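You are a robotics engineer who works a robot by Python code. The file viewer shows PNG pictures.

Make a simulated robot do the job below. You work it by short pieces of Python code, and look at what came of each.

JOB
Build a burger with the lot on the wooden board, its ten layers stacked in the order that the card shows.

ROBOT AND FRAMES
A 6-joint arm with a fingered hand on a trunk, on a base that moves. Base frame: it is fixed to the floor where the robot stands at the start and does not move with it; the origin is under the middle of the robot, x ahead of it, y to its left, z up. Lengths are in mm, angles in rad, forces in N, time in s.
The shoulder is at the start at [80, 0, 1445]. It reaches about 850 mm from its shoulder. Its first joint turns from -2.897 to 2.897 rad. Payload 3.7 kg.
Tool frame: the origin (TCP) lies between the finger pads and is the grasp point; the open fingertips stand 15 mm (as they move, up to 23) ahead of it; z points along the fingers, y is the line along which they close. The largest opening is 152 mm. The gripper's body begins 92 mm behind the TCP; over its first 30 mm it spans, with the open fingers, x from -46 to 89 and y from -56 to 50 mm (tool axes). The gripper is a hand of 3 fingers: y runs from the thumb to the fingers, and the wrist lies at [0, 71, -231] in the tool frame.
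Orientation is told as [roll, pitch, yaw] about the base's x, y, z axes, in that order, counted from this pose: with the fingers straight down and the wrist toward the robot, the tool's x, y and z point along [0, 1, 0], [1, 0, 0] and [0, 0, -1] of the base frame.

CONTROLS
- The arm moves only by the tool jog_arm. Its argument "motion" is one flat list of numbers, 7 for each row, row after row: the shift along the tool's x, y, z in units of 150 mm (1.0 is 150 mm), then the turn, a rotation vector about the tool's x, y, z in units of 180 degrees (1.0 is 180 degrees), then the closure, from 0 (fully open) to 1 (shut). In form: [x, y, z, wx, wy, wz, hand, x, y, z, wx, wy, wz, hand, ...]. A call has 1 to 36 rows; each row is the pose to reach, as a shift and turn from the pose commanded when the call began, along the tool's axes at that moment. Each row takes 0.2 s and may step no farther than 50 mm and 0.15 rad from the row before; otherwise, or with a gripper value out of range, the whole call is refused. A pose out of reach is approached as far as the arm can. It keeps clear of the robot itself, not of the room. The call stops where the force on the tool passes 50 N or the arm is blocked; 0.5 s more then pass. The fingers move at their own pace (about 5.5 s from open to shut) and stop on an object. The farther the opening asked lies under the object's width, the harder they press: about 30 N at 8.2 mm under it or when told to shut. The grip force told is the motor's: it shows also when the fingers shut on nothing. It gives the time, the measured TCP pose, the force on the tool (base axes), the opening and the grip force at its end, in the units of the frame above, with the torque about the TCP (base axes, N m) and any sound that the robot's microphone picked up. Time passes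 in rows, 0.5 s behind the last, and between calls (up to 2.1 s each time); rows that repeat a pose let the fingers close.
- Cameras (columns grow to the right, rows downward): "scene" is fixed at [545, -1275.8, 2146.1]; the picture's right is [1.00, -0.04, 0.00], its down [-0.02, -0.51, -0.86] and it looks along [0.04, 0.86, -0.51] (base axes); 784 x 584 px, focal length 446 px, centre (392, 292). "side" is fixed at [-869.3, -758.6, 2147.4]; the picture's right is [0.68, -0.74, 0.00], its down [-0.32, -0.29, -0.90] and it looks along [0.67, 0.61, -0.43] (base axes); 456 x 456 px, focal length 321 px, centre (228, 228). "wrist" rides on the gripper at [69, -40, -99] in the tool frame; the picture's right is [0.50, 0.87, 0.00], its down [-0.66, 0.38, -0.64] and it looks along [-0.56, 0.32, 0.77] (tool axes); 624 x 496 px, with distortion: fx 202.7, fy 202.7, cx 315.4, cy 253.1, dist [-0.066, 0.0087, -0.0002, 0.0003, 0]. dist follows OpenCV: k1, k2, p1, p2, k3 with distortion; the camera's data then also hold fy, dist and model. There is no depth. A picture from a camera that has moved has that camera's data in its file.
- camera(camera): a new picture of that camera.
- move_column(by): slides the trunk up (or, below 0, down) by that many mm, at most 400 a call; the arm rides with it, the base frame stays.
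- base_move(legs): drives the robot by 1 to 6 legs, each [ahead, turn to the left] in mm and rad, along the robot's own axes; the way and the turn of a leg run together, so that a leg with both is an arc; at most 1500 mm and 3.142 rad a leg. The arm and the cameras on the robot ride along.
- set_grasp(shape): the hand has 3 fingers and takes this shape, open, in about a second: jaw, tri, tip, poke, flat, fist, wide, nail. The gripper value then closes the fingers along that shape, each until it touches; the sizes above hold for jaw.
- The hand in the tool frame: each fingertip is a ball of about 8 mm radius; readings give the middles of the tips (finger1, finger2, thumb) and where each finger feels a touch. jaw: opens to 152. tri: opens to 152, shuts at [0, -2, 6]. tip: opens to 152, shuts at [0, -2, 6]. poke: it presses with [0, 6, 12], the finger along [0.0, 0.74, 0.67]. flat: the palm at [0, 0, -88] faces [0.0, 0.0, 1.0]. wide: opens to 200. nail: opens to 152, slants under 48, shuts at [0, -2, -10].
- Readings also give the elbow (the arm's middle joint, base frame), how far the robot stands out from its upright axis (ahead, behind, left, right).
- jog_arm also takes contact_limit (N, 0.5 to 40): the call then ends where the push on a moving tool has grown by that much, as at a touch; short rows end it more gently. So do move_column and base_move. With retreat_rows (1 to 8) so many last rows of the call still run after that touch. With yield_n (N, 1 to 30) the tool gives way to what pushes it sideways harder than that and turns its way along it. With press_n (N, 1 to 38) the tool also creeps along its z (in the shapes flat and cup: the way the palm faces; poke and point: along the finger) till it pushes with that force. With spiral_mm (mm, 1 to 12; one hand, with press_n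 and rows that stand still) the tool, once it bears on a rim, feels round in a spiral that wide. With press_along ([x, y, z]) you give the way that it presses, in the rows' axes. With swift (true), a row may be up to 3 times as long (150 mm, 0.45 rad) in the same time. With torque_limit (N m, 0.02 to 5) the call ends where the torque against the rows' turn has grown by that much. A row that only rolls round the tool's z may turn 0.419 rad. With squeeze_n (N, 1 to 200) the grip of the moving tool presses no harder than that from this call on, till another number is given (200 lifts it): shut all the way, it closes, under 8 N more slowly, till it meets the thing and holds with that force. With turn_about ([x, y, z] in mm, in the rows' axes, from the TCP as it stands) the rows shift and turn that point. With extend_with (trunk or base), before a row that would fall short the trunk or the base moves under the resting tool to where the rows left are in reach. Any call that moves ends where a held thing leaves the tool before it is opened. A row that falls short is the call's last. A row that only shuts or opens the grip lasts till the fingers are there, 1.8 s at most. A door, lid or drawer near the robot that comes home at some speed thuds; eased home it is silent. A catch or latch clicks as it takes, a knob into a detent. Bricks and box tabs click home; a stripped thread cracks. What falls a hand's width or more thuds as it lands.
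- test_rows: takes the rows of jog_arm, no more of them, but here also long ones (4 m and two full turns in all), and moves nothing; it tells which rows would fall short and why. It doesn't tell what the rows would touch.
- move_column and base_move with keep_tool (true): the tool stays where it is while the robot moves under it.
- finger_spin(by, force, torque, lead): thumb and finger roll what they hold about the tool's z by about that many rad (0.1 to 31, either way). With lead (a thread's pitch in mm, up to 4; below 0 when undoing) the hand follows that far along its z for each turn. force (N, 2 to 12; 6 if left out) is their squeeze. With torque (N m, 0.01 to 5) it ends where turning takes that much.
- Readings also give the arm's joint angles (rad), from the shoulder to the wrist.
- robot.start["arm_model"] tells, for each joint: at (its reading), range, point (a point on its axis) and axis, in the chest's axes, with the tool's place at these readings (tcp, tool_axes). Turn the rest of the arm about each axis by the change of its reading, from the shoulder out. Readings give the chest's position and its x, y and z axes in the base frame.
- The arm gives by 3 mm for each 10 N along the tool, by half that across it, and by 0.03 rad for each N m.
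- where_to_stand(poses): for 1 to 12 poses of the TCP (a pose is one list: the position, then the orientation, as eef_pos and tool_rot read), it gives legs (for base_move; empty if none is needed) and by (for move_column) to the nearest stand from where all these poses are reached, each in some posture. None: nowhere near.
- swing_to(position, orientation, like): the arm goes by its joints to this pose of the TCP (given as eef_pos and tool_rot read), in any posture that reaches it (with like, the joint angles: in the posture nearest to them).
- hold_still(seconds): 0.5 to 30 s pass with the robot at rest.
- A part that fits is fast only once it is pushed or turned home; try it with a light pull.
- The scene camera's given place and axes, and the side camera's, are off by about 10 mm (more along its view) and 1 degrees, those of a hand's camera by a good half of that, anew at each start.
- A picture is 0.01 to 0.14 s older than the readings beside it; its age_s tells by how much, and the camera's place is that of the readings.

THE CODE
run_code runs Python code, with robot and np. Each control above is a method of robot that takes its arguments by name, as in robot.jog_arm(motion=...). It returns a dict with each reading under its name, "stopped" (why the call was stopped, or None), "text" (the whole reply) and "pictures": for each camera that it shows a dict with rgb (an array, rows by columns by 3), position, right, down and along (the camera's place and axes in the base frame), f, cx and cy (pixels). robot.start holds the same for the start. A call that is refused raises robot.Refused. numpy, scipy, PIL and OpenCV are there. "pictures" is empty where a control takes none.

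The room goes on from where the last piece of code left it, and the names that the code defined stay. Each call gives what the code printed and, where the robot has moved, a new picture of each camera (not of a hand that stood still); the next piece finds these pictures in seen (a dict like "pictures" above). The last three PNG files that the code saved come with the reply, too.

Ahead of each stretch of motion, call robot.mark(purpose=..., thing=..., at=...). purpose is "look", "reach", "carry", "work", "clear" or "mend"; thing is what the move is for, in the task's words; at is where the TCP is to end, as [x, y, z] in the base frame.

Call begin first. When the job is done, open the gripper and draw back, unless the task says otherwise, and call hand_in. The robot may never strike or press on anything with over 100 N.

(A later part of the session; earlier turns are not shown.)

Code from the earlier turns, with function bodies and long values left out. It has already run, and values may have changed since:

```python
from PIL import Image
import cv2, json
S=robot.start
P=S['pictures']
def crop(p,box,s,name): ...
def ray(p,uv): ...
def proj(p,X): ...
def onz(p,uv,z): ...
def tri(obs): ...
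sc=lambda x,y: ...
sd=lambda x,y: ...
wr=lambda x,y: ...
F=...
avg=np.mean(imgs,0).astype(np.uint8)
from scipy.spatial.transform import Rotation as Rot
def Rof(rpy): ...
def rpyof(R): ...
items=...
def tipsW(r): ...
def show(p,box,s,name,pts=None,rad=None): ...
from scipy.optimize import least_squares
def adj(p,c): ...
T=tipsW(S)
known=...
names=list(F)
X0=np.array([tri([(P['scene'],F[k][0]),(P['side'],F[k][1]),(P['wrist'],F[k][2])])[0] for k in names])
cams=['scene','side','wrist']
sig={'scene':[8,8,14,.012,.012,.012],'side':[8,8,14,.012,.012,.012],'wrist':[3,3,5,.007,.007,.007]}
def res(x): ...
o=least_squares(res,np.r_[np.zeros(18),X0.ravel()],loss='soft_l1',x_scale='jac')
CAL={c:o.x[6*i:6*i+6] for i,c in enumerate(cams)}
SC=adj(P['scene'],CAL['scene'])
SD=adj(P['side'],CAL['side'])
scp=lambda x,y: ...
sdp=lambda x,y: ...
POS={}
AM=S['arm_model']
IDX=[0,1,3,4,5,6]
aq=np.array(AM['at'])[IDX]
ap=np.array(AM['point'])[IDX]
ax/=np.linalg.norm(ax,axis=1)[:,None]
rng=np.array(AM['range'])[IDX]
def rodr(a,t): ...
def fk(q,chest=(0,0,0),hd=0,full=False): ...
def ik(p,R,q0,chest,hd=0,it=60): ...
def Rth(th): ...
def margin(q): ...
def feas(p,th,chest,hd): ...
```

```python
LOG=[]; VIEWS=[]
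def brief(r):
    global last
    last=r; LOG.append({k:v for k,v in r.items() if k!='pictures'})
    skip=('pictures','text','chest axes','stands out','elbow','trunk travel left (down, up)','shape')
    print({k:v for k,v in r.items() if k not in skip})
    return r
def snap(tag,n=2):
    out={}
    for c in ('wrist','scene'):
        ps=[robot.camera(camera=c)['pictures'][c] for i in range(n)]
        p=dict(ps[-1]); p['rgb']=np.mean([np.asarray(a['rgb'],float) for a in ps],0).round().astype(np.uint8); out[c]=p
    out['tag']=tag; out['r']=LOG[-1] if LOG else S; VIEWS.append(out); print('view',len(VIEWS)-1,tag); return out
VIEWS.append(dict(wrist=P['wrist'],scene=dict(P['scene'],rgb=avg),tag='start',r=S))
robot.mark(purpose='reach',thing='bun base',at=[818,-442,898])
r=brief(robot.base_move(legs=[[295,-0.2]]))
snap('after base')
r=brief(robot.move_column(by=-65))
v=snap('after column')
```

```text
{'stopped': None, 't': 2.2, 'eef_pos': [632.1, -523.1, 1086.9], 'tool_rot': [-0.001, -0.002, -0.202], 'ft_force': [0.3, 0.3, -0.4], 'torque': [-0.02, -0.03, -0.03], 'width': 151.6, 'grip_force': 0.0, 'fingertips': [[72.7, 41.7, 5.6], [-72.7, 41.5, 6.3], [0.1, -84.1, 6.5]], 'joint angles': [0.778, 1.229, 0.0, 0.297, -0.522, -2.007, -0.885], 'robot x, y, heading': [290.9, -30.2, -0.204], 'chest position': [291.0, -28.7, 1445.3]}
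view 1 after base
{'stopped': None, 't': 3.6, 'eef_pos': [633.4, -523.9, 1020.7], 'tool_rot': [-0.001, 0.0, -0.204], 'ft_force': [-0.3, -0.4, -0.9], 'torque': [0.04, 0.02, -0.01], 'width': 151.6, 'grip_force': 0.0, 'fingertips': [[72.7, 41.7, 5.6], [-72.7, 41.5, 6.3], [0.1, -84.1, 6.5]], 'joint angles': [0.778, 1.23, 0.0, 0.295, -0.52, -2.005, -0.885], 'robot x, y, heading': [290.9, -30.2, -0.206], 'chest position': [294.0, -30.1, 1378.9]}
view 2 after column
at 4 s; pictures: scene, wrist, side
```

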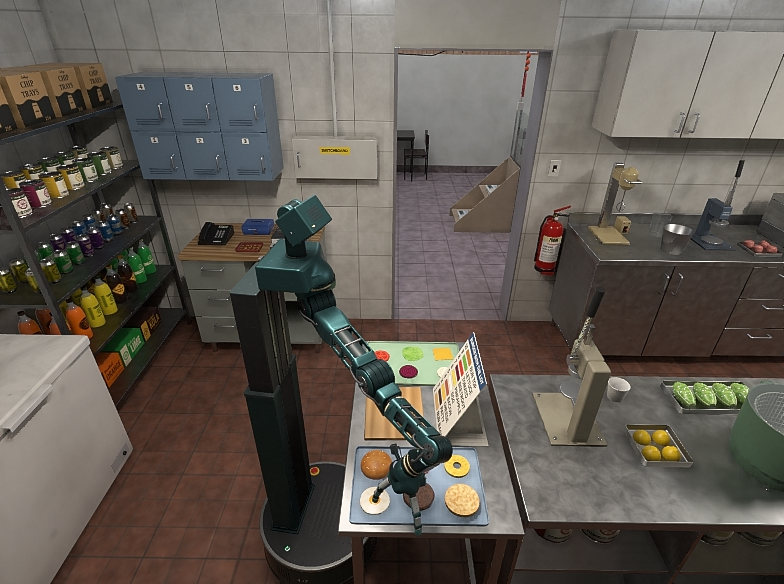

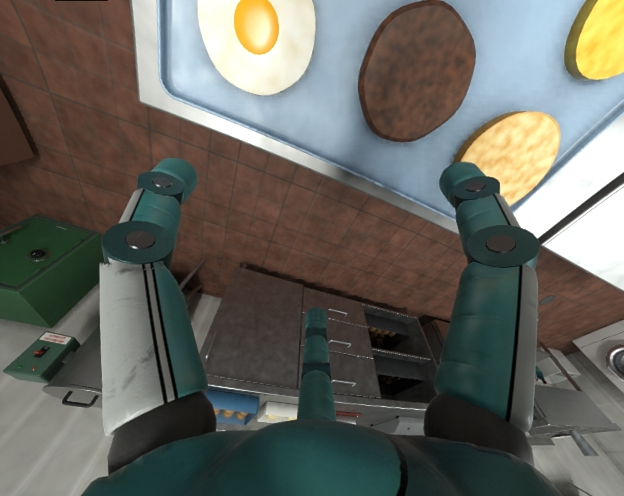

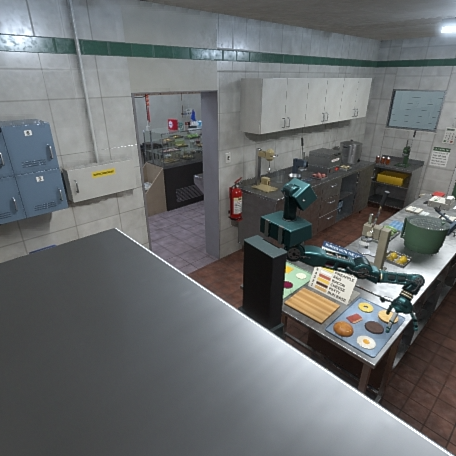

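```python
from scipy.interpolate import PchipInterpolator
CMD={'p':np.array([633.0,-523.6,1021.0]),'R':Rof([0,0,-0.204]),'c':0.0}
def thof(R): return np.degrees(np.arctan2(-R[1,1],-R[0,1]))
def cw(w): return float(np.clip(1-w/152,0,1))
def torows(poses):
    out=[]
    for p,R,c in poses:
        out+=list(CMD['R'].T@(np.array(p)-CMD['p'])/150)+list(Rot.from_matrix(CMD['R'].T@R).as_rotvec()/np.pi)+[float(c)]
    return [float(a) for a in out]
def path(wps,w=None,vmax=42,wmax=.13,acc=14,blend=25,wfrac=(0,0)):
    """wps: [x,y,z,theta]; corners are rounded, the speed eases in and out"""
    th0=thof(CMD['R']); th0+=360*round((wps[0][3]-th0)/360)
    K=vmax/np.degrees(wmax)
    A=np.array([[*CMD['p'],th0]]+[list(a) for a in wps],float); A[:,3]*=K
    pts=[A[0]]
    for i in range(1,len(A)-1):
        a,b,c=A[i-1],A[i],A[i+1]; l1=np.linalg.norm(b-a); l2=np.linalg.norm(c-b)
        bl=blend[i-1] if hasattr(blend,'__len__') else blend
        p0=b+(a-b)/l1*min(bl,l1*.5); p1=b+(c-b)/l2*min(bl,l2*.5)
        for t in np.linspace(0,1,12): pts.append((1-t)**2*p0+2*t*(1-t)*b+t*t*p1)
    pts.append(A[-1]); pts=np.array(pts); s=np.r_[0,np.cumsum(np.linalg.norm(np.diff(pts,axis=0),axis=1))]; L=s[-1]
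    n=1
    while True:
        i=np.arange(n); v=np.minimum(vmax,acc*np.minimum(i+.7,n-i-.3))
        if v.sum()>=L: break
        n+=1
    ss=np.cumsum(v)/v.sum()*L; Q=np.stack([np.interp(ss,s,pts[:,j]) for j in range(4)],1)
    c1=CMD['c'] if w is None else cw(w)
    cs=[CMD['c']+(c1-CMD['c'])*np.clip((a/L-wfrac[0])/max(wfrac[1]-wfrac[0],1e-6),0,1) for a in ss]
    return [(q[:3],Rth(q[3]/K),c) for q,c in zip(Q,cs)]
def test(poses): 
    t=robot.test_rows(motion=torows(poses)); print('test:',t['text']); return t
def run(poses,**kw):
    r=brief(robot.jog_arm(motion=torows(poses),**kw)); p,R,c=poses[-1]
    err=np.array(r['eef_pos'])-p; print('rows',len(poses),'err',err)
    if r['stopped'] or 'press_n' in kw or np.linalg.norm(err)>5: 
        CMD.update(p=np.array(r['eef_pos']),R=R,c=c); print(r['text'])
    else: CMD.update(p=np.array(p,float),R=R,c=c)
    return r
ps=path([[760,-480,1010,-85],[818,-442,965,-52]],w=122,blend=60)
t=test(ps); print({k:v for k,v in t.items() if k!='text'})
```

```text
test: every row is in reach
fingertips at the last pose, as now bent (base frame): [[735.0, -454.0, 959.0], [850.0, -363.0, 959.0], [870.0, -508.0, 959.0]]
{'stopped': None, 'every row is in reach': '', 'fingertips at the last pose, as now bent (base frame)': [[735.0, -454.0, 959.0], [850.0, -363.0, 959.0], [870.0, -508.0, 959.0]], 'pictures': {}}
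at 4 s; pictures: scene, wrist, side
```

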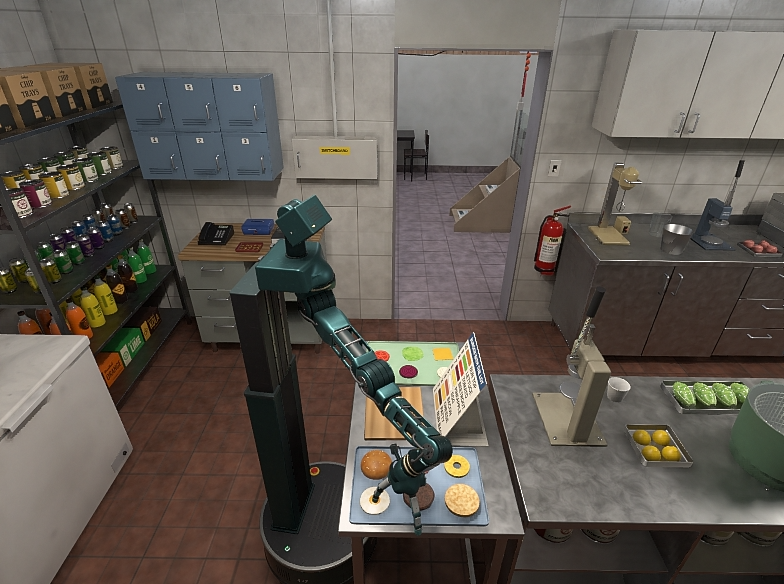

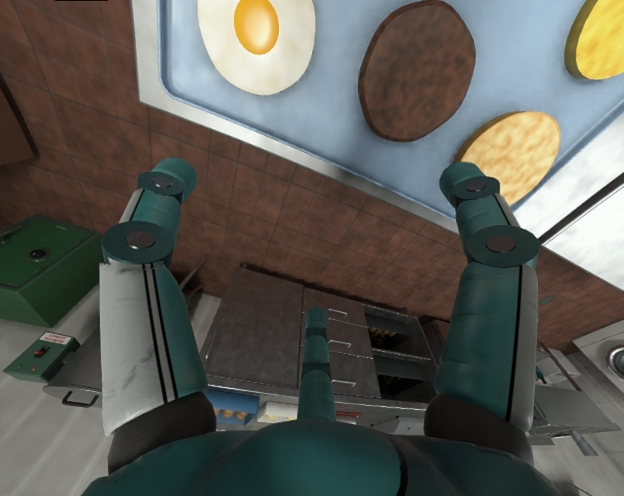

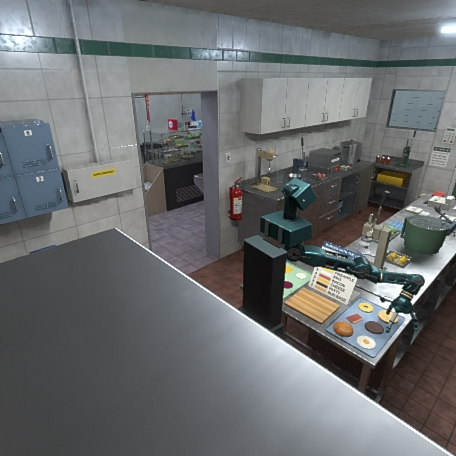

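```python
r=run(ps)
v=snap('above base')
def ortho(p,cx,cy,z,half=120,s=4):
    g=np.arange(-half,half,1/s)+.5/s; X,Y=np.meshgrid(cx+g,cy-g)
    W=np.stack([X,Y,np.full_like(X,z)],-1); uv=proj(p,W).astype(np.float32)
    d=W-p['position']; bad=(d@p['along'])/np.linalg.norm(d,axis=-1)<.35; uv[bad]=-10
    return cv2.remap(np.asarray(p['rgb']).astype(np.uint8),uv[...,0],uv[...,1],cv2.INTER_CUBIC)
def grid(im,cx,cy,half,s,step=20):
    im=im.copy()
    for x in range(int(np.ceil((cx-half)/step))*step,int(cx+half),step):
        for y in range(int(np.ceil((cy-half)/step))*step,int(cy+half),step):
            cv2.drawMarker(im,(int((x-cx+half)*s),int((cy+half-y)*s)),(255,0,255),cv2.MARKER_CROSS,5,1)
        cv2.putText(im,str(x),(int((x-cx+half)*s)-12,12),0,.4,(255,0,0),1)
    for y in range(int(np.ceil((cy-half)/step))*step,int(cy+half),step): cv2.putText(im,str(y),(0,int((cy+half-y)*s)+4),0,.4,(255,0,0),1)
    return im
show(adj(v['wrist'],CAL['wrist']),(0,0,624,496),2,'a.png',tipsW(r),8)
show(VIEWS[1]['wrist'],(120,0,624,300),2.5,'b.png')
show(VIEWS[2]['wrist'],(120,0,624,300),2.5,'c.png')
```

```text
{'stopped': None, 't': 8.6, 'eef_pos': [818.4, -443.5, 963.5], 'tool_rot': [0.003, 0.0, 2.241], 'ft_force': [0.4, 0.3, 0.2], 'torque': [0.01, 0.0, -0.01], 'width': 120.9, 'grip_force': 0.1, 'fingertips': [[59.9, 35.4, 6.1], [-59.6, 35.4, 6.5], [0.4, -68.9, 5.8]], 'joint angles': [0.503, 0.784, 0.0, 1.042, -0.141, -1.141, -2.93], "joints allow a turn about the tool's z of": [1.047, 0.0], 'robot x, y, heading': [290.9, -30.2, -0.206], 'chest position': [294.2, -30.2, 1378.9]}
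rows 23 err [ 0.4 -1.5 -1.5]
view 3 above base
at 9 s; pictures: scene, wrist, side, a.png, b.png, c.png
```

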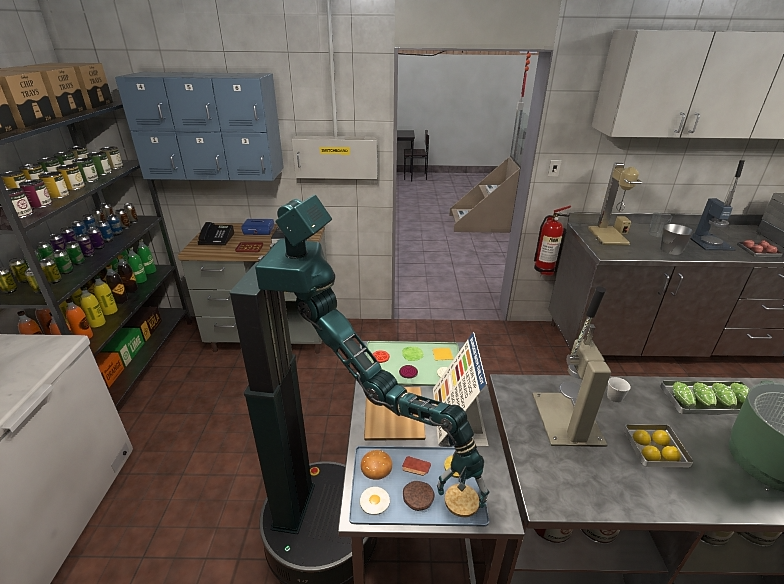

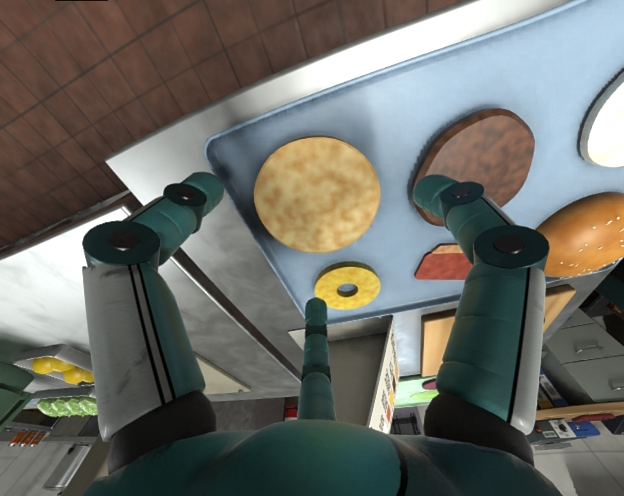

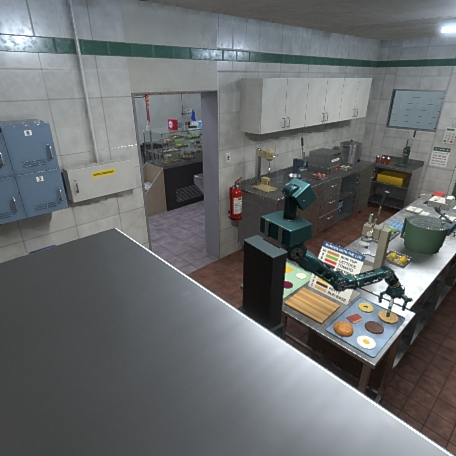

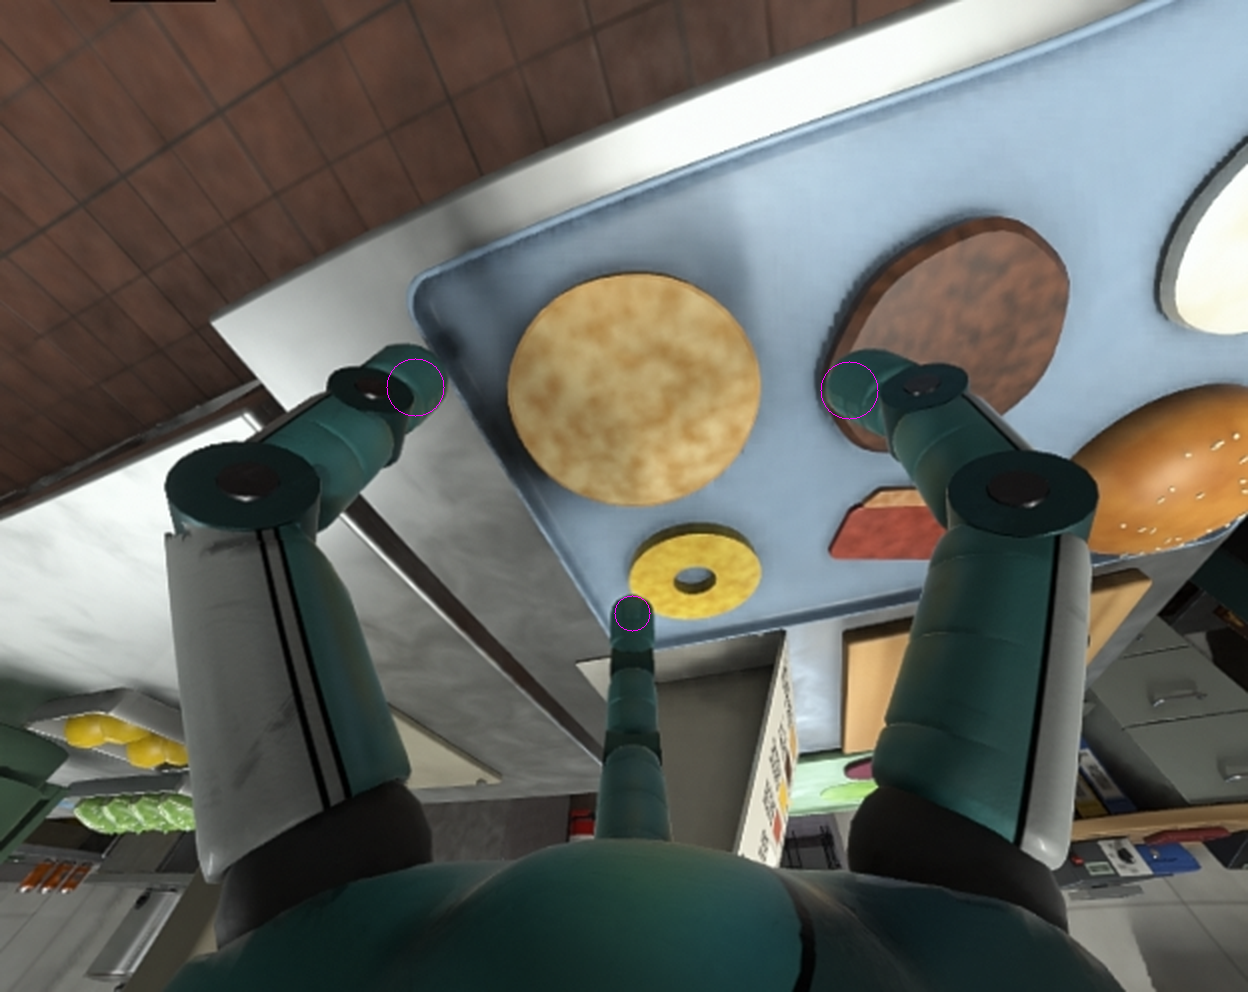

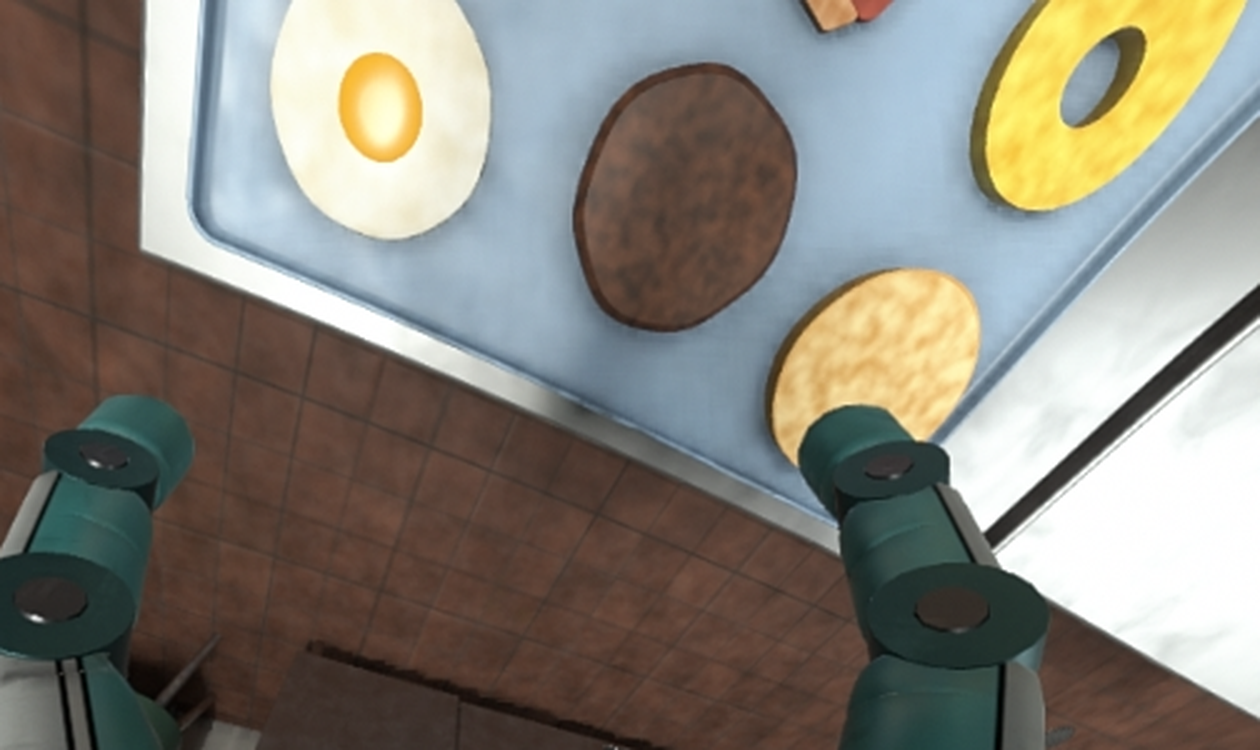

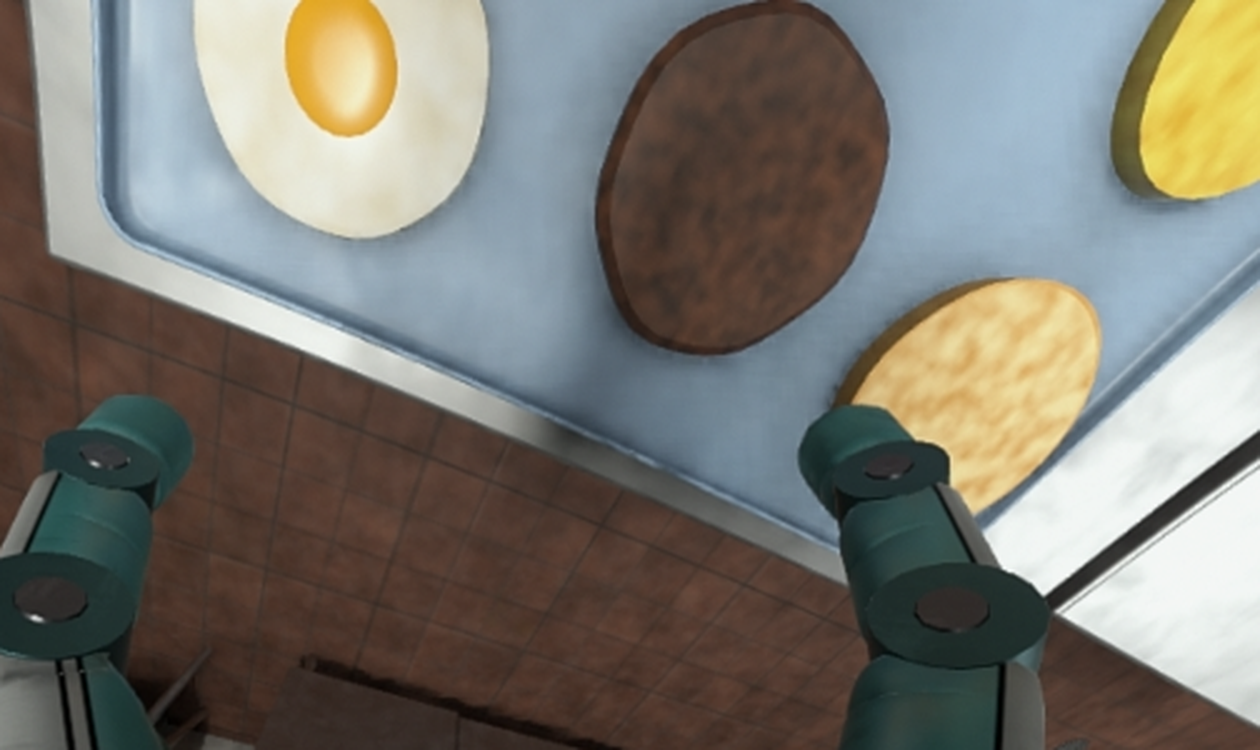

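```python
from scipy.ndimage import map_coordinates, gaussian_filter1d
w2=lambda x,y:(x/2-.5,y/2-.5); w25=lambda x,y:(120+x/2.5-.5,y/2.5-.5)
PT=[]  # (view,cam,name,uv)
VIEWS[0]['side']=P['side']
for k in F:
    for j,c in enumerate(cams):
        if k=='board_nr' and c=='wrist': continue
        if k.startswith('tray'): continue
        PT.append((0,c,k,np.array(F[k][j])-.5))
PT+=[(1,'wrist','tablecorner',w25(141,248)),(2,'wrist','tablecorner',w25(49,253)),(1,'wrist','yolk',w25(381,110)),
(3,'wrist','tc2',w2(211,321)),(0,'scene','tc2',scp(995,1068)),(3,'wrist','card',w2(785,630)),(3,'wrist','card3',w2(576,662)),(0,'scene','card3',scp(816,628)),(0,'wrist','card3',w2(1199,451)),
(3,'wrist','board_fr',w2(843,632)),(3,'wrist','board_nr',w2(1151,578)),(0,'wrist','pinec',(280+757/3-.5,692/3-.5)),(1,'wrist','pinec',w25(1101,79)),(3,'wrist','pinec',w2(695,581)),(0,'scene','pinec',scp(660,725))]
PT=[a for a in PT if not(a[0]==0 and a[1]=='wrist' and a[2]=='pinec')]
KN=[(0,c,X,uv) for c,p,X,uv in known]
def cam(i,c='wrist'): return adj(VIEWS[i][c],CAL[c])
def edge(p,c,r,score,span=9,n=72,thr=None):
    """radial search for the strongest outward drop of score(rgb)"""
    im=score(np.asarray(p['rgb'],float)); rgb=np.asarray(p['rgb'],float); out=[]
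    rs=np.arange(r-span,r+span,.2)
    for a in np.linspace(0,2*np.pi,n,endpoint=False):
        W=np.array(c)+np.outer(rs,[np.cos(a),np.sin(a),0]); uv=proj(p,W)
        if uv.min()<1 or uv[:,0].max()>im.shape[1]-2 or uv[:,1].max()>im.shape[0]-2: continue
        f=map_coordinates(im,uv[:,::-1].T,order=1); g=-gaussian_filter1d(f,4,order=1); k=np.argmax(g)
        col=np.stack([map_coordinates(rgb[...,j],uv[max(0,k-15):k+15,::-1].T,order=1) for j in range(3)],1)
        if np.any((col[:,0]<.66*col[:,1])&(col[:,2]>.8*col[:,1])&(col[:,2]<1.15*col[:,1])&(col[:,1]<125)): continue
        if k<4 or k>len(rs)-5: continue
        out.append((*uv[k],g[k]))
    out=np.array(out); out=out[out[:,2]>.35*np.median(out[:,2])]
    return out[:,:2]
def backz(p,uvs,z): return np.array([onz(p,uv,z) for uv in uvs])
def fitc(W):
    o=least_squares(lambda x:np.linalg.norm(W[:,:2]-x[:2],axis=1)-x[2],[*W[:,:2].mean(0),45],loss='cauchy',f_scale=.7); return o.x,np.median(np.abs(o.fun))
red=lambda a:a[...,0]+.5*(a[...,0]-a[...,2])
CI=[]
for name,c,r,scf,vs in [('base',[818,-442,902],54,red,[(1,'wrist'),(2,'wrist'),(3,'wrist'),(0,'scene')]),('pine',[826,-313,894],44,red,[(0,'wrist'),(1,'wrist'),(2,'wrist'),(3,'wrist'),(0,'scene')]),('egg',[549,-425,890],47,lambda a:a[...,0],[(0,'wrist'),(1,'wrist'),(2,'wrist'),(3,'wrist'),(0,'scene')])]:
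    for i,cn in vs:
        e=edge(cam(i,cn),c,r,scf); CI.append((i,cn,name,e)); print(name,i,cn,len(e),*fitc(backz(cam(i,cn),e,c[2])))
CIRC={'base':np.array([818,-442,902,54.]),'pine':np.array([826,-313,894,44.]),'egg':np.array([549,-425,890,47.])}
DV={}
def norms(p,uvs):
    uvs=np.asarray(uvs,float).reshape(-1,2)
    if 'dist' in p:
        K=np.array([[p['f'],0,p['cx']],[0,p['fy'],p['cy']],[0,0,1.]]); xy=cv2.undistortPointsIter(uvs[:,None],K,np.array(p['dist'],float),None,None,(3,100,1e-9))[:,0]
    else: xy=(uvs-[p['cx'],p['cy']])/p['f']
    return np.c_[xy,np.ones(len(xy))]
def bundle():
    pn=sorted({a[2] for a in PT}); cn=sorted({a[2] for a in CI}); vs=sorted({a[0] for a in PT+CI if a[1]=='wrist'})
    X0=[tri([(cam(i,c),uv) for i,c,n,uv in PT if n==k])[0] for k in pn]
    NN=[norms(VIEWS[i][c],e) for i,c,n,e in CI]
    keys={(a[0],a[1]) for a in PT+CI+KN}
    def unpack(x):
        C={c:x[6*i:6*i+6] for i,c in enumerate(cams)}; k=18
        X=dict(zip(pn,x[k:k+3*len(pn)].reshape(-1,3))); k+=3*len(pn)
        Q=dict(zip(cn,x[k:k+4*len(cn)].reshape(-1,4))); k+=4*len(cn)
        D=dict(zip(vs,x[k:].reshape(-1,6))); return C,X,Q,D
    def res(x):
        C,X,Q,D=unpack(x); r=[C[c]/sig[c] for c in cams]+[d/[.8,.8,.8,.002,.002,.002] for d in D.values()]
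        cc={(i,c):adj(VIEWS[i][c],C[c]+(D[i] if c=='wrist' else 0)) for i,c in keys}
        for i,c,Xk,uv in KN: r.append((proj(cc[i,c],Xk)-uv)/.7)
        for i,c,n,uv in PT: r.append((proj(cc[i,c],X[n])-uv)/.7)
        for (i,c,n,e),N in zip(CI,NN):
            p=cc[i,c]; d=N@np.array([p['right'],p['down'],p['along']]); t=(Q[n][2]-p['position'][2])/d[:,2]; W=p['position']+d*t[:,None]
            r.append((np.linalg.norm(W[:,:2]-Q[n][:2],axis=1)-Q[n][3])/(1.5 if c=='wrist' else 3))
        return np.concatenate(r)
    x0=np.concatenate([CAL[c] for c in cams]+X0+[CIRC[k] for k in cn]+[np.zeros(6*len(vs))])
    o=least_squares(res,x0,loss='cauchy',f_scale=1.5,x_scale='jac',max_nfev=40); C,X,Q,D=unpack(o.x); CAL.update(C); CIRC.update(Q); DV.update(D)
    for c in cams: print(c,CAL[c][:3],np.degrees(CAL[c][3:]))
    for k in X: print(k,X[k])
    for k in Q: print(k,Q[k])
    for k in D: print('view',k,D[k][:3],D[k][3:]*1000)
    print('cost',o.cost,len(o.fun)); return X
XP=bundle()
ims=[grid(ortho(cam(3),810,-430,z,110,4),810,-430,110,4) for z in (CIRC['base'][2],888)]
Image.fromarray(ims[0]).save('a.png');Image.fromarray(ims[1]).save('b.png')
```

```text
base 1 wrist 56 [ 820.37 -442.07   53.6 ] 0.26193132663341245
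base 2 wrist 46 [ 819.82 -441.9    53.77] 0.23594945265476142
base 3 wrist 72 [ 817.25 -442.71   53.48] 0.14148173563596345
base 0 scene 72 [ 818.15 -442.34   53.  ] 0.35345993316062163
pine 0 wrist 41 [ 826.26 -313.15   42.46] 0.14037694852518
pine 1 wrist 43 [ 827.77 -311.73   42.36] 0.08840684146795041
pine 2 wrist 23 [ 826.85 -311.73   42.07] 0.04905408329305061
pine 3 wrist 71 [ 825.41 -313.99   41.97] 0.15277354304533475
pine 0 scene 72 [ 825.85 -312.93   42.33] 0.45548486432823765
egg 0 wrist 72 [ 548.42 -425.12   46.25] 0.3151185310913682
egg 1 wrist 50 [ 548.87 -423.72   45.98] 0.34869536300092463
egg 2 wrist 42 [ 547.81 -422.84   46.47] 0.23644154619755398
egg 3 wrist 23 [ 543.69 -426.23   47.82] 0.11163467916053094
egg 0 scene 72 [ 548.56 -424.59   46.12] 0.3254275393509225
scene [ 0.31 -7.22 -5.48] [-0.17  0.76 -0.24]
side [-1.82 -1.87  6.7 ] [-0.11 -0.21 -0.1 ]
wrist [-0.64 -0.39  3.53] [-0.09  0.18 -0.54]
board_fr [ 734.15 -192.1   882.79]
board_nr [ 516.62 -185.6   891.9 ]
card [ 777.4  -218.09  883.32]
card3 [ 953.7  -228.64  879.9 ]
pinec [ 825.67 -312.32  893.01]
tablecorner [ 440.   -510.8   877.01]
tc2 [ 983.41 -544.89  878.41]
yolk [ 548.53 -425.17  891.66]
base [ 817.53 -442.38  903.12   52.91]
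egg [ 548.39 -425.47  890.81   45.89]
pine [ 825.63 -312.7   893.33   42.04]
view 0 [0.18 0.06 0.06] [0.2  0.47 0.23]
view 1 [-0.13 -0.16 -0.19] [ 0.35 -0.52 -1.73]
view 2 [-0.05  0.01  0.32] [-0.28  0.98 -0.59]
view 3 [-0.05  0.06 -0.09] [-0.4  -0.62  1.52]
cost 49.56053542104425 865
at 9 s; pictures: a.png, b.png
```

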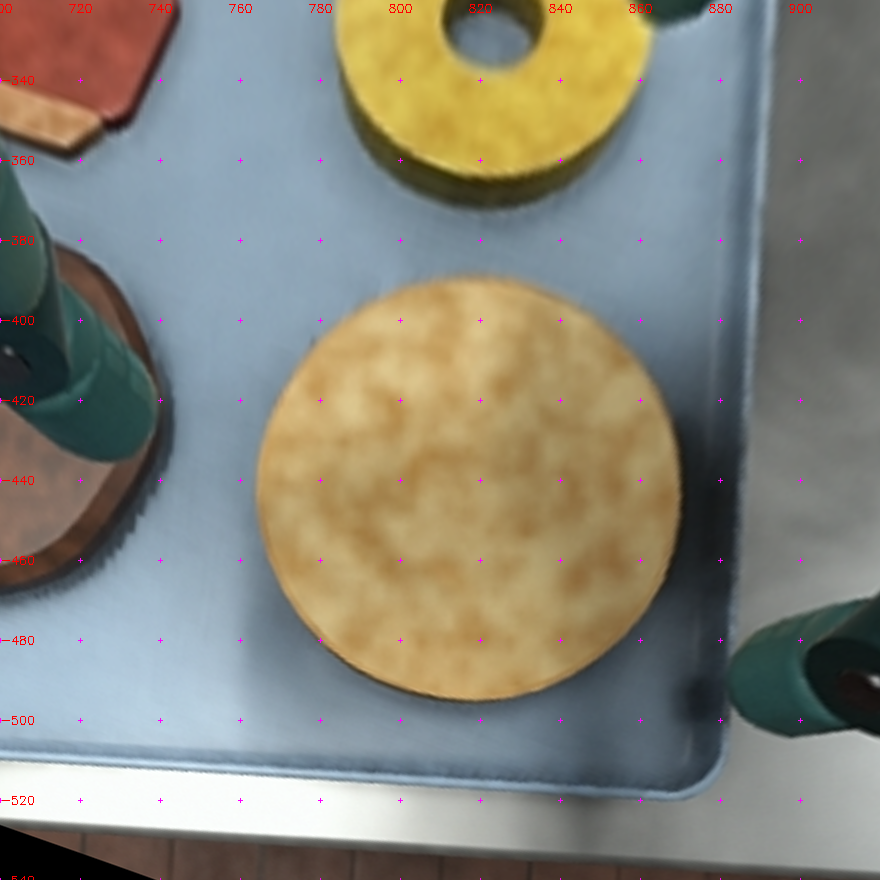

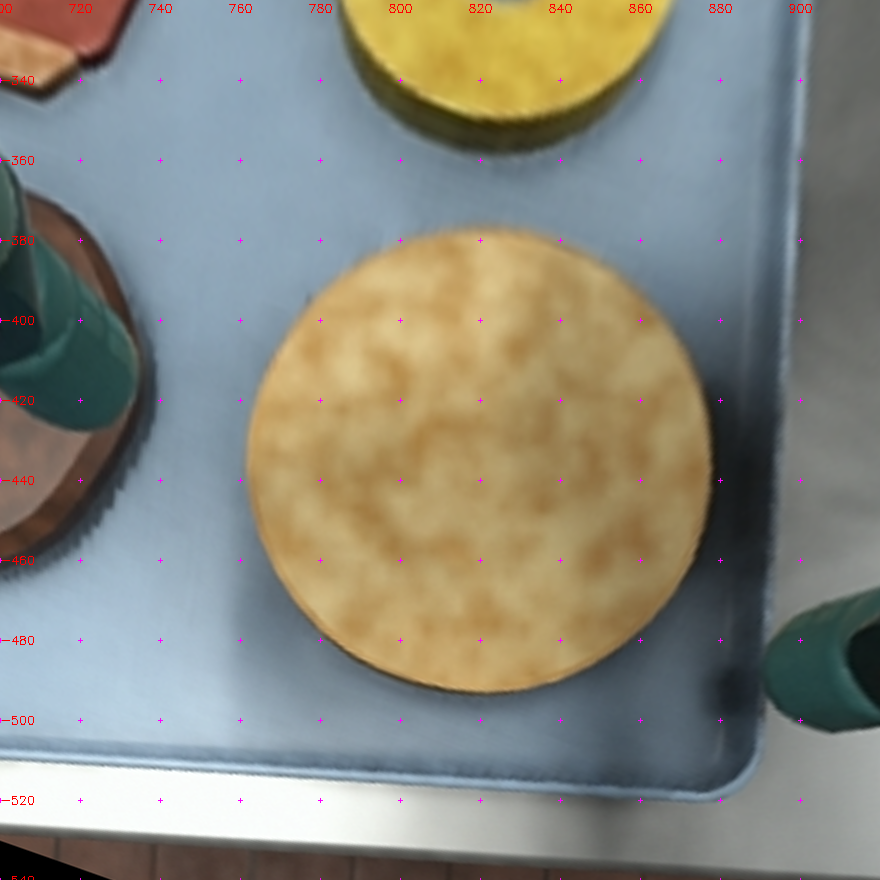

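```python
robot.mark(purpose='reach',thing='bun base',at=[817.5,-442.4,900])
def hold(p,th,c,n=1): return [(np.array(p,float),Rth(th),c)]*n
tgt=[817.3,-441.3,901.5]
ps=path([[*tgt,-52]],acc=9)+hold(tgt,-52,1,2)
r=run(ps,squeeze_n=5); print(r['text'])
v=snap('grip base')
```

```text
{'stopped': None, 't': 11.4, 'eef_pos': [816.2, -441.4, 900.3], 'tool_rot': [0.003, 0.001, 2.238], 'ft_force': [-0.3, -0.2, 0.7], 'mean force': [-0.19, 0.06, 0.11], 'torque': [-0.03, -0.03, 0.01], 'width': 98.3, 'grip_force': 4.7, 'fingertips': [[48.5, 28.1, 5.2], [-49.6, 28.4, 6.4], [0.1, -61.0, 5.8]], 'touch': [[44.0, 24.2, 5.5], [-43.8, 24.3, 6.4], [0.6, -54.0, 3.0]], 'joint angles': [0.503, 0.773, 0.0, 0.824, -0.164, -0.913, -2.887], "joints allow a turn about the tool's z of": [0.698, 0.0], 'robot x, y, heading': [290.9, -30.2, -0.206], 'chest position': [294.1, -30.1, 1378.8]}
rows 7 err [-1.1 -0.1 -1.2]
t: 11.4
eef_pos: [816.2, -441.4, 900.3]
tool_rot: [0.003, 0.001, 2.238]
ft_force: [-0.3, -0.2, 0.7]
mean force: [-0.19, 0.06, 0.11]
torque: [-0.03, -0.03, 0.01]
width: 98.3
grip_force: 4.7
shape: jaw
fingertips: [[48.5, 28.1, 5.2], [-49.6, 28.4, 6.4], [0.1, -61.0, 5.8]]
touch: [[44.0, 24.2, 5.5], [-43.8, 24.3, 6.4], [0.6, -54.0, 3.0]]
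joint angles: [0.503, 0.773, 0.0, 0.824, -0.164, -0.913, -2.887]
elbow: [573.8, -216.4, 1161.3]
joints allow a turn about the tool's z of: [0.698, 0.0]
trunk travel left (down, up): [-740.0, 100.0]
robot x, y, heading: [290.9, -30.2, -0.206]
stands out: [667.0, 268.0, 304.0, 408.0]
chest position: [294.1, -30.1, 1378.8]
chest axes: [[0.9797, -0.2005, -0.0001], [0.2005, 0.9797, 0.0001], [0.0001, -0.0001, 1.0]]
view 4 grip base
at 11 s; pictures: scene, wrist, side
```

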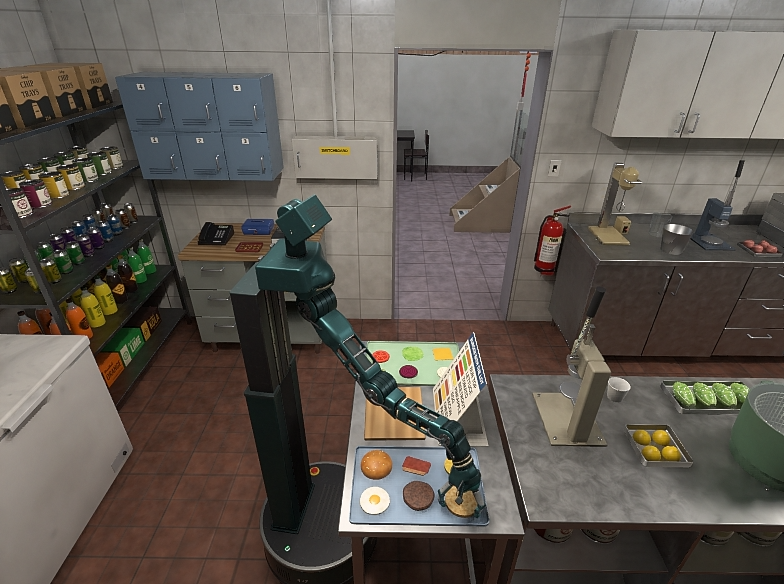

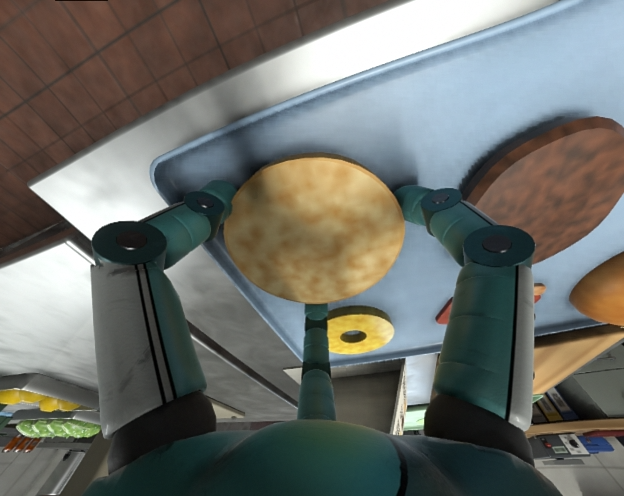

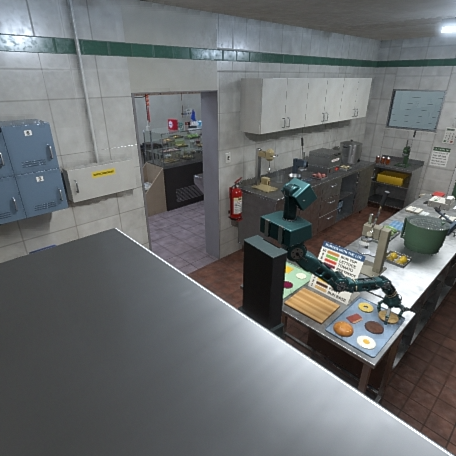

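```python
def go(wps,**kw):
    pk={k:kw.pop(k) for k in list(kw) if k in('w','vmax','wmax','acc','blend','wfrac')}
    ps=path(wps,**pk); t=robot.test_rows(motion=torows(ps))
    if 'every row is in reach' not in t['text']: print('NOT RUN',t['text']); raise SystemExit
    return run(ps,**kw)
BX,BY=634,-60
robot.mark(purpose='carry',thing='bun base',at=[BX,BY,912])
r=go([[815,-440,962,-54],[675,-290,968,-58],[BX,BY-10,962,-46],[BX,BY,935,-45]],blend=[30,110,20],vmax=38,acc=11)
v=snap('base over board')
Image.fromarray(grid(ortho(cam(5),640,-60,895,170,3),640,-60,170,3)).save('a.png')
crop(v['scene'],(325,320,535,545),5,'b.png')
```

```text
{'stopped': None, 't': 15.3, 'eef_pos': [634.2, -59.6, 935.8], 'tool_rot': [0.0, -0.001, 2.358], 'ft_force': [0.5, 0.1, 0.4], 'torque': [0.01, -0.02, 0.0], 'width': 92.4, 'grip_force': 4.9, 'fingertips': [[44.9, 26.6, 5.5], [-45.1, 26.5, 5.8], [0.5, -57.3, 5.4]], 'touch': [[39.8, 22.1, 5.5], [-39.8, 22.1, 4.5], [-0.1, -51.9, -6.7]], 'joint angles': [-0.367, -0.148, 0.0, 2.367, -0.557, -1.735, -2.421], "joints allow a turn about the tool's z of": [0.349, -0.524], 'robot x, y, heading': [290.9, -30.2, -0.206], 'chest position': [294.0, -30.0, 1378.9]}
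rows 17 err [0.2 0.4 0.8]
view 5 base over board
at 15 s; pictures: scene, wrist, side, a.png, b.png
```

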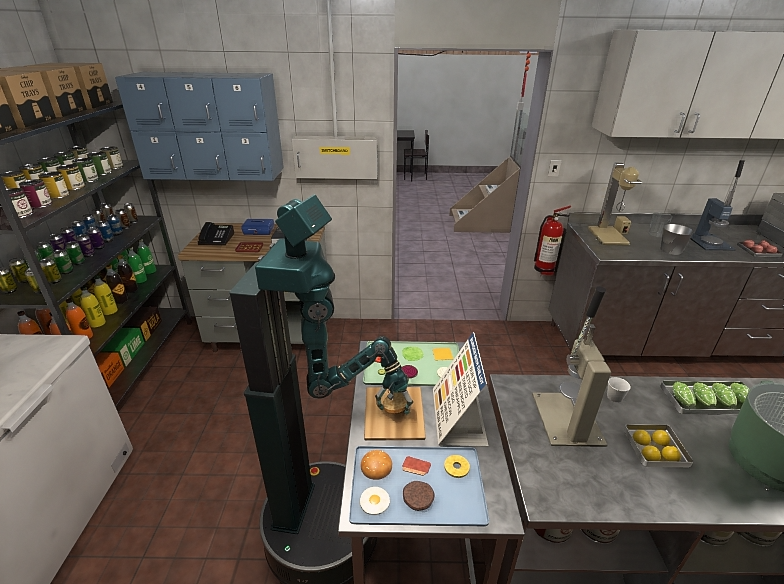

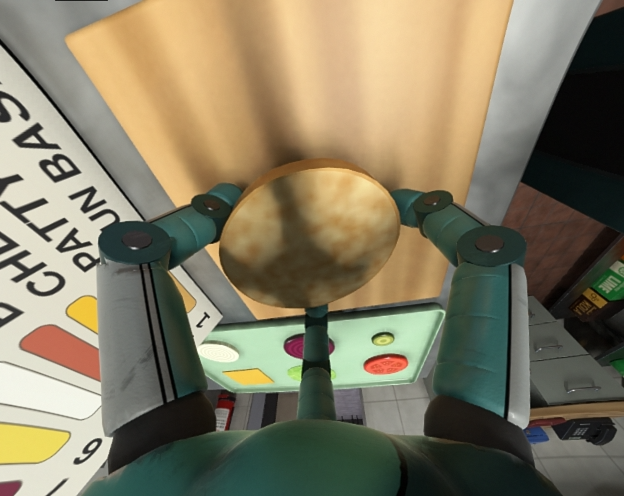

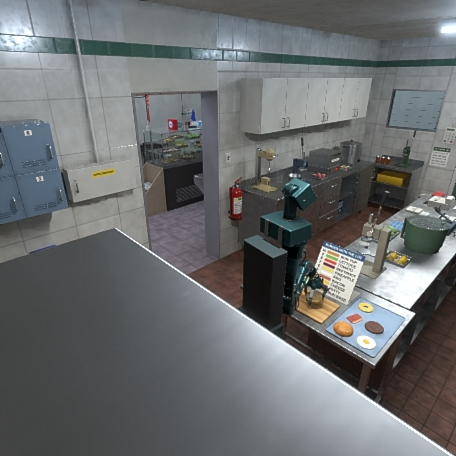

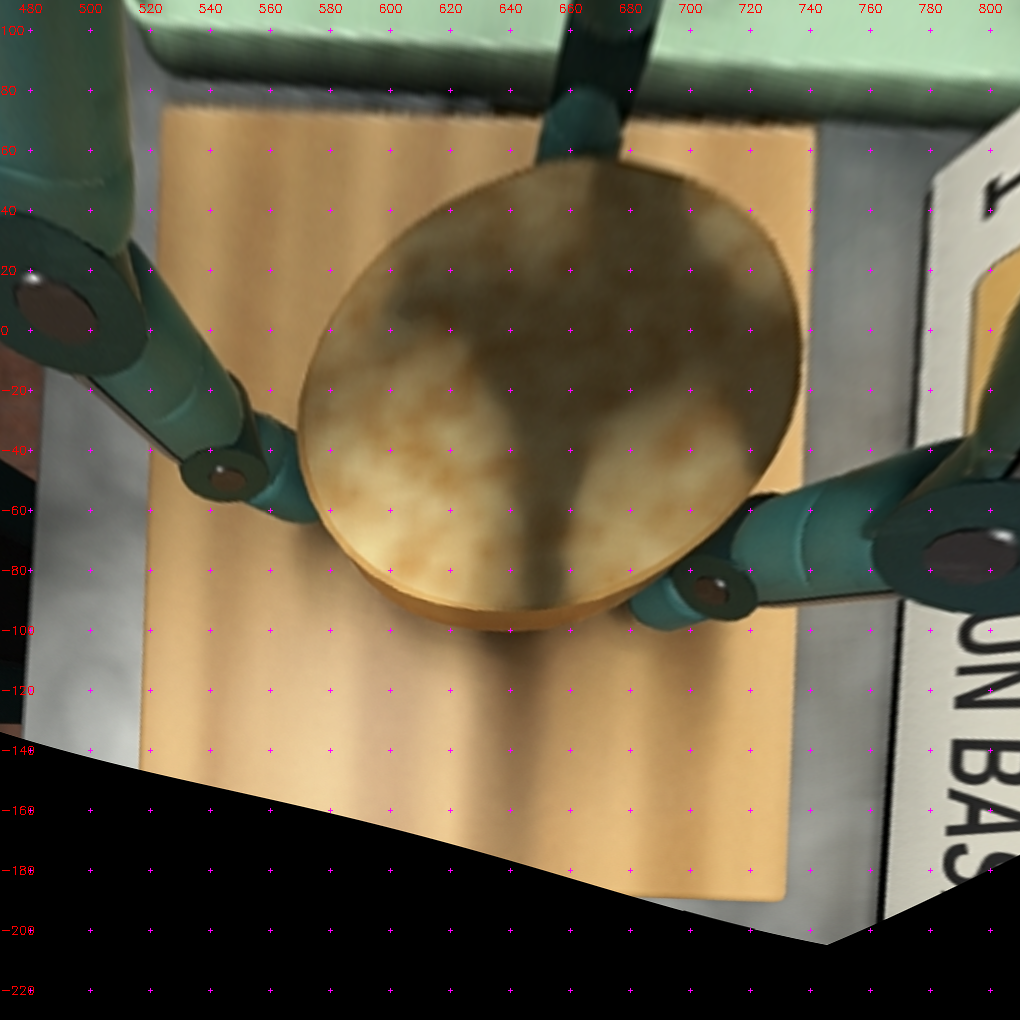

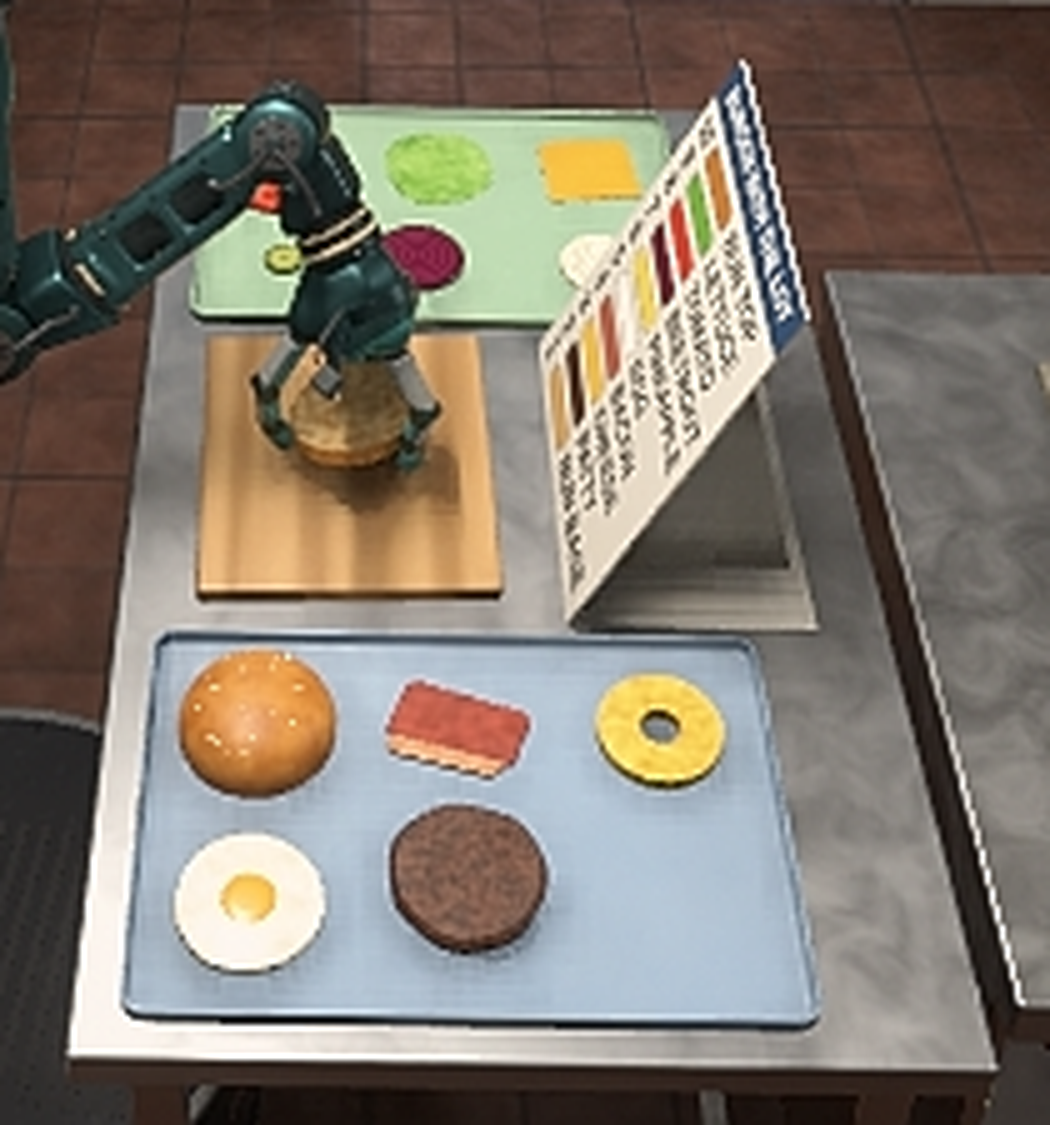

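```python
def line(p1,step,c=None,th=None):
    p0=CMD['p']; p1=np.array(p1,float); n=max(1,int(np.ceil(np.linalg.norm(p1-p0)/step))); c=CMD['c'] if c is None else c
    return [(p0+(p1-p0)*(i+1)/n,CMD['R'],c) for i in range(n)]
def down(x,y,zs,c=None): return [(np.array([x,y,z],float),CMD['R'],CMD['c'] if c is None else c) for z in zs]
r=run(down(BX,BY,[930,925,920,916,913,911,909,907,905,903]),contact_limit=2.5)
v=snap('base down')
```

```text
{'stopped': "stopped in row 8: the force on the tool changed by as much as was asked; the commanded pose now lies on the row's line, as far along as the tool got", 't': 17.3, 'eef_pos': [633.3, -59.0, 911.1], 'tool_rot': [0.0, -0.001, 2.358], 'ft_force': [0.4, -0.9, 0.7], 'torque': [0.0, 0.06, 0.0], 'width': 91.2, 'grip_force': 5.1, 'fingertips': [[44.9, 26.6, 5.5], [-45.1, 26.5, 5.8], [-0.5, -55.4, 5.6]], 'touch': [[42.5, 23.3, 7.9], [-39.5, 21.9, 5.3], [0.6, -50.9, -5.9]], 'joint angles': [-0.368, -0.183, 0.0, 2.297, -0.552, -1.648, -2.367], "joints allow a turn about the tool's z of": [0.524, -0.524], 'robot x, y, heading': [290.9, -30.2, -0.206], 'chest position': [293.9, -29.9, 1378.8], 'stopped in row 8': "the force on the tool changed by as much as was asked; the commanded pose now lies on the row's line, as far along as the tool got"}
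rows 10 err [-0.7  1.   8.1]
t: 17.3
eef_pos: [633.3, -59.0, 911.1]
tool_rot: [0.0, -0.001, 2.358]
ft_force: [0.4, -0.9, 0.7]
torque: [0.0, 0.06, 0.0]
width: 91.2
grip_force: 5.1
shape: jaw
fingertips: [[44.9, 26.6, 5.5], [-45.1, 26.5, 5.8], [-0.5, -55.4, 5.6]]
touch: [[42.5, 23.3, 7.9], [-39.5, 21.9, 5.3], [0.6, -50.9, -5.9]]
joint angles: [-0.368, -0.183, 0.0, 2.297, -0.552, -1.648, -2.367]
elbow: [346.0, -48.4, 1038.5]
joints allow a turn about the tool's z of: [0.524, -0.524]
trunk travel left (down, up): [-740.0, 100.0]
robot x, y, heading: [290.9, -30.2, -0.206]
stands out: [415.0, 268.0, 304.0, 304.0]
chest position: [293.9, -29.9, 1378.8]
chest axes: [[0.9797, -0.2005, 0.0001], [0.2005, 0.9797, 0.0], [-0.0001, 0.0, 1.0]]
stopped in row 8: the force on the tool changed by as much as was asked; the commanded pose now lies on the row's line, as far along as the tool got
view 6 base down
at 17 s; pictures: scene, wrist, side
```

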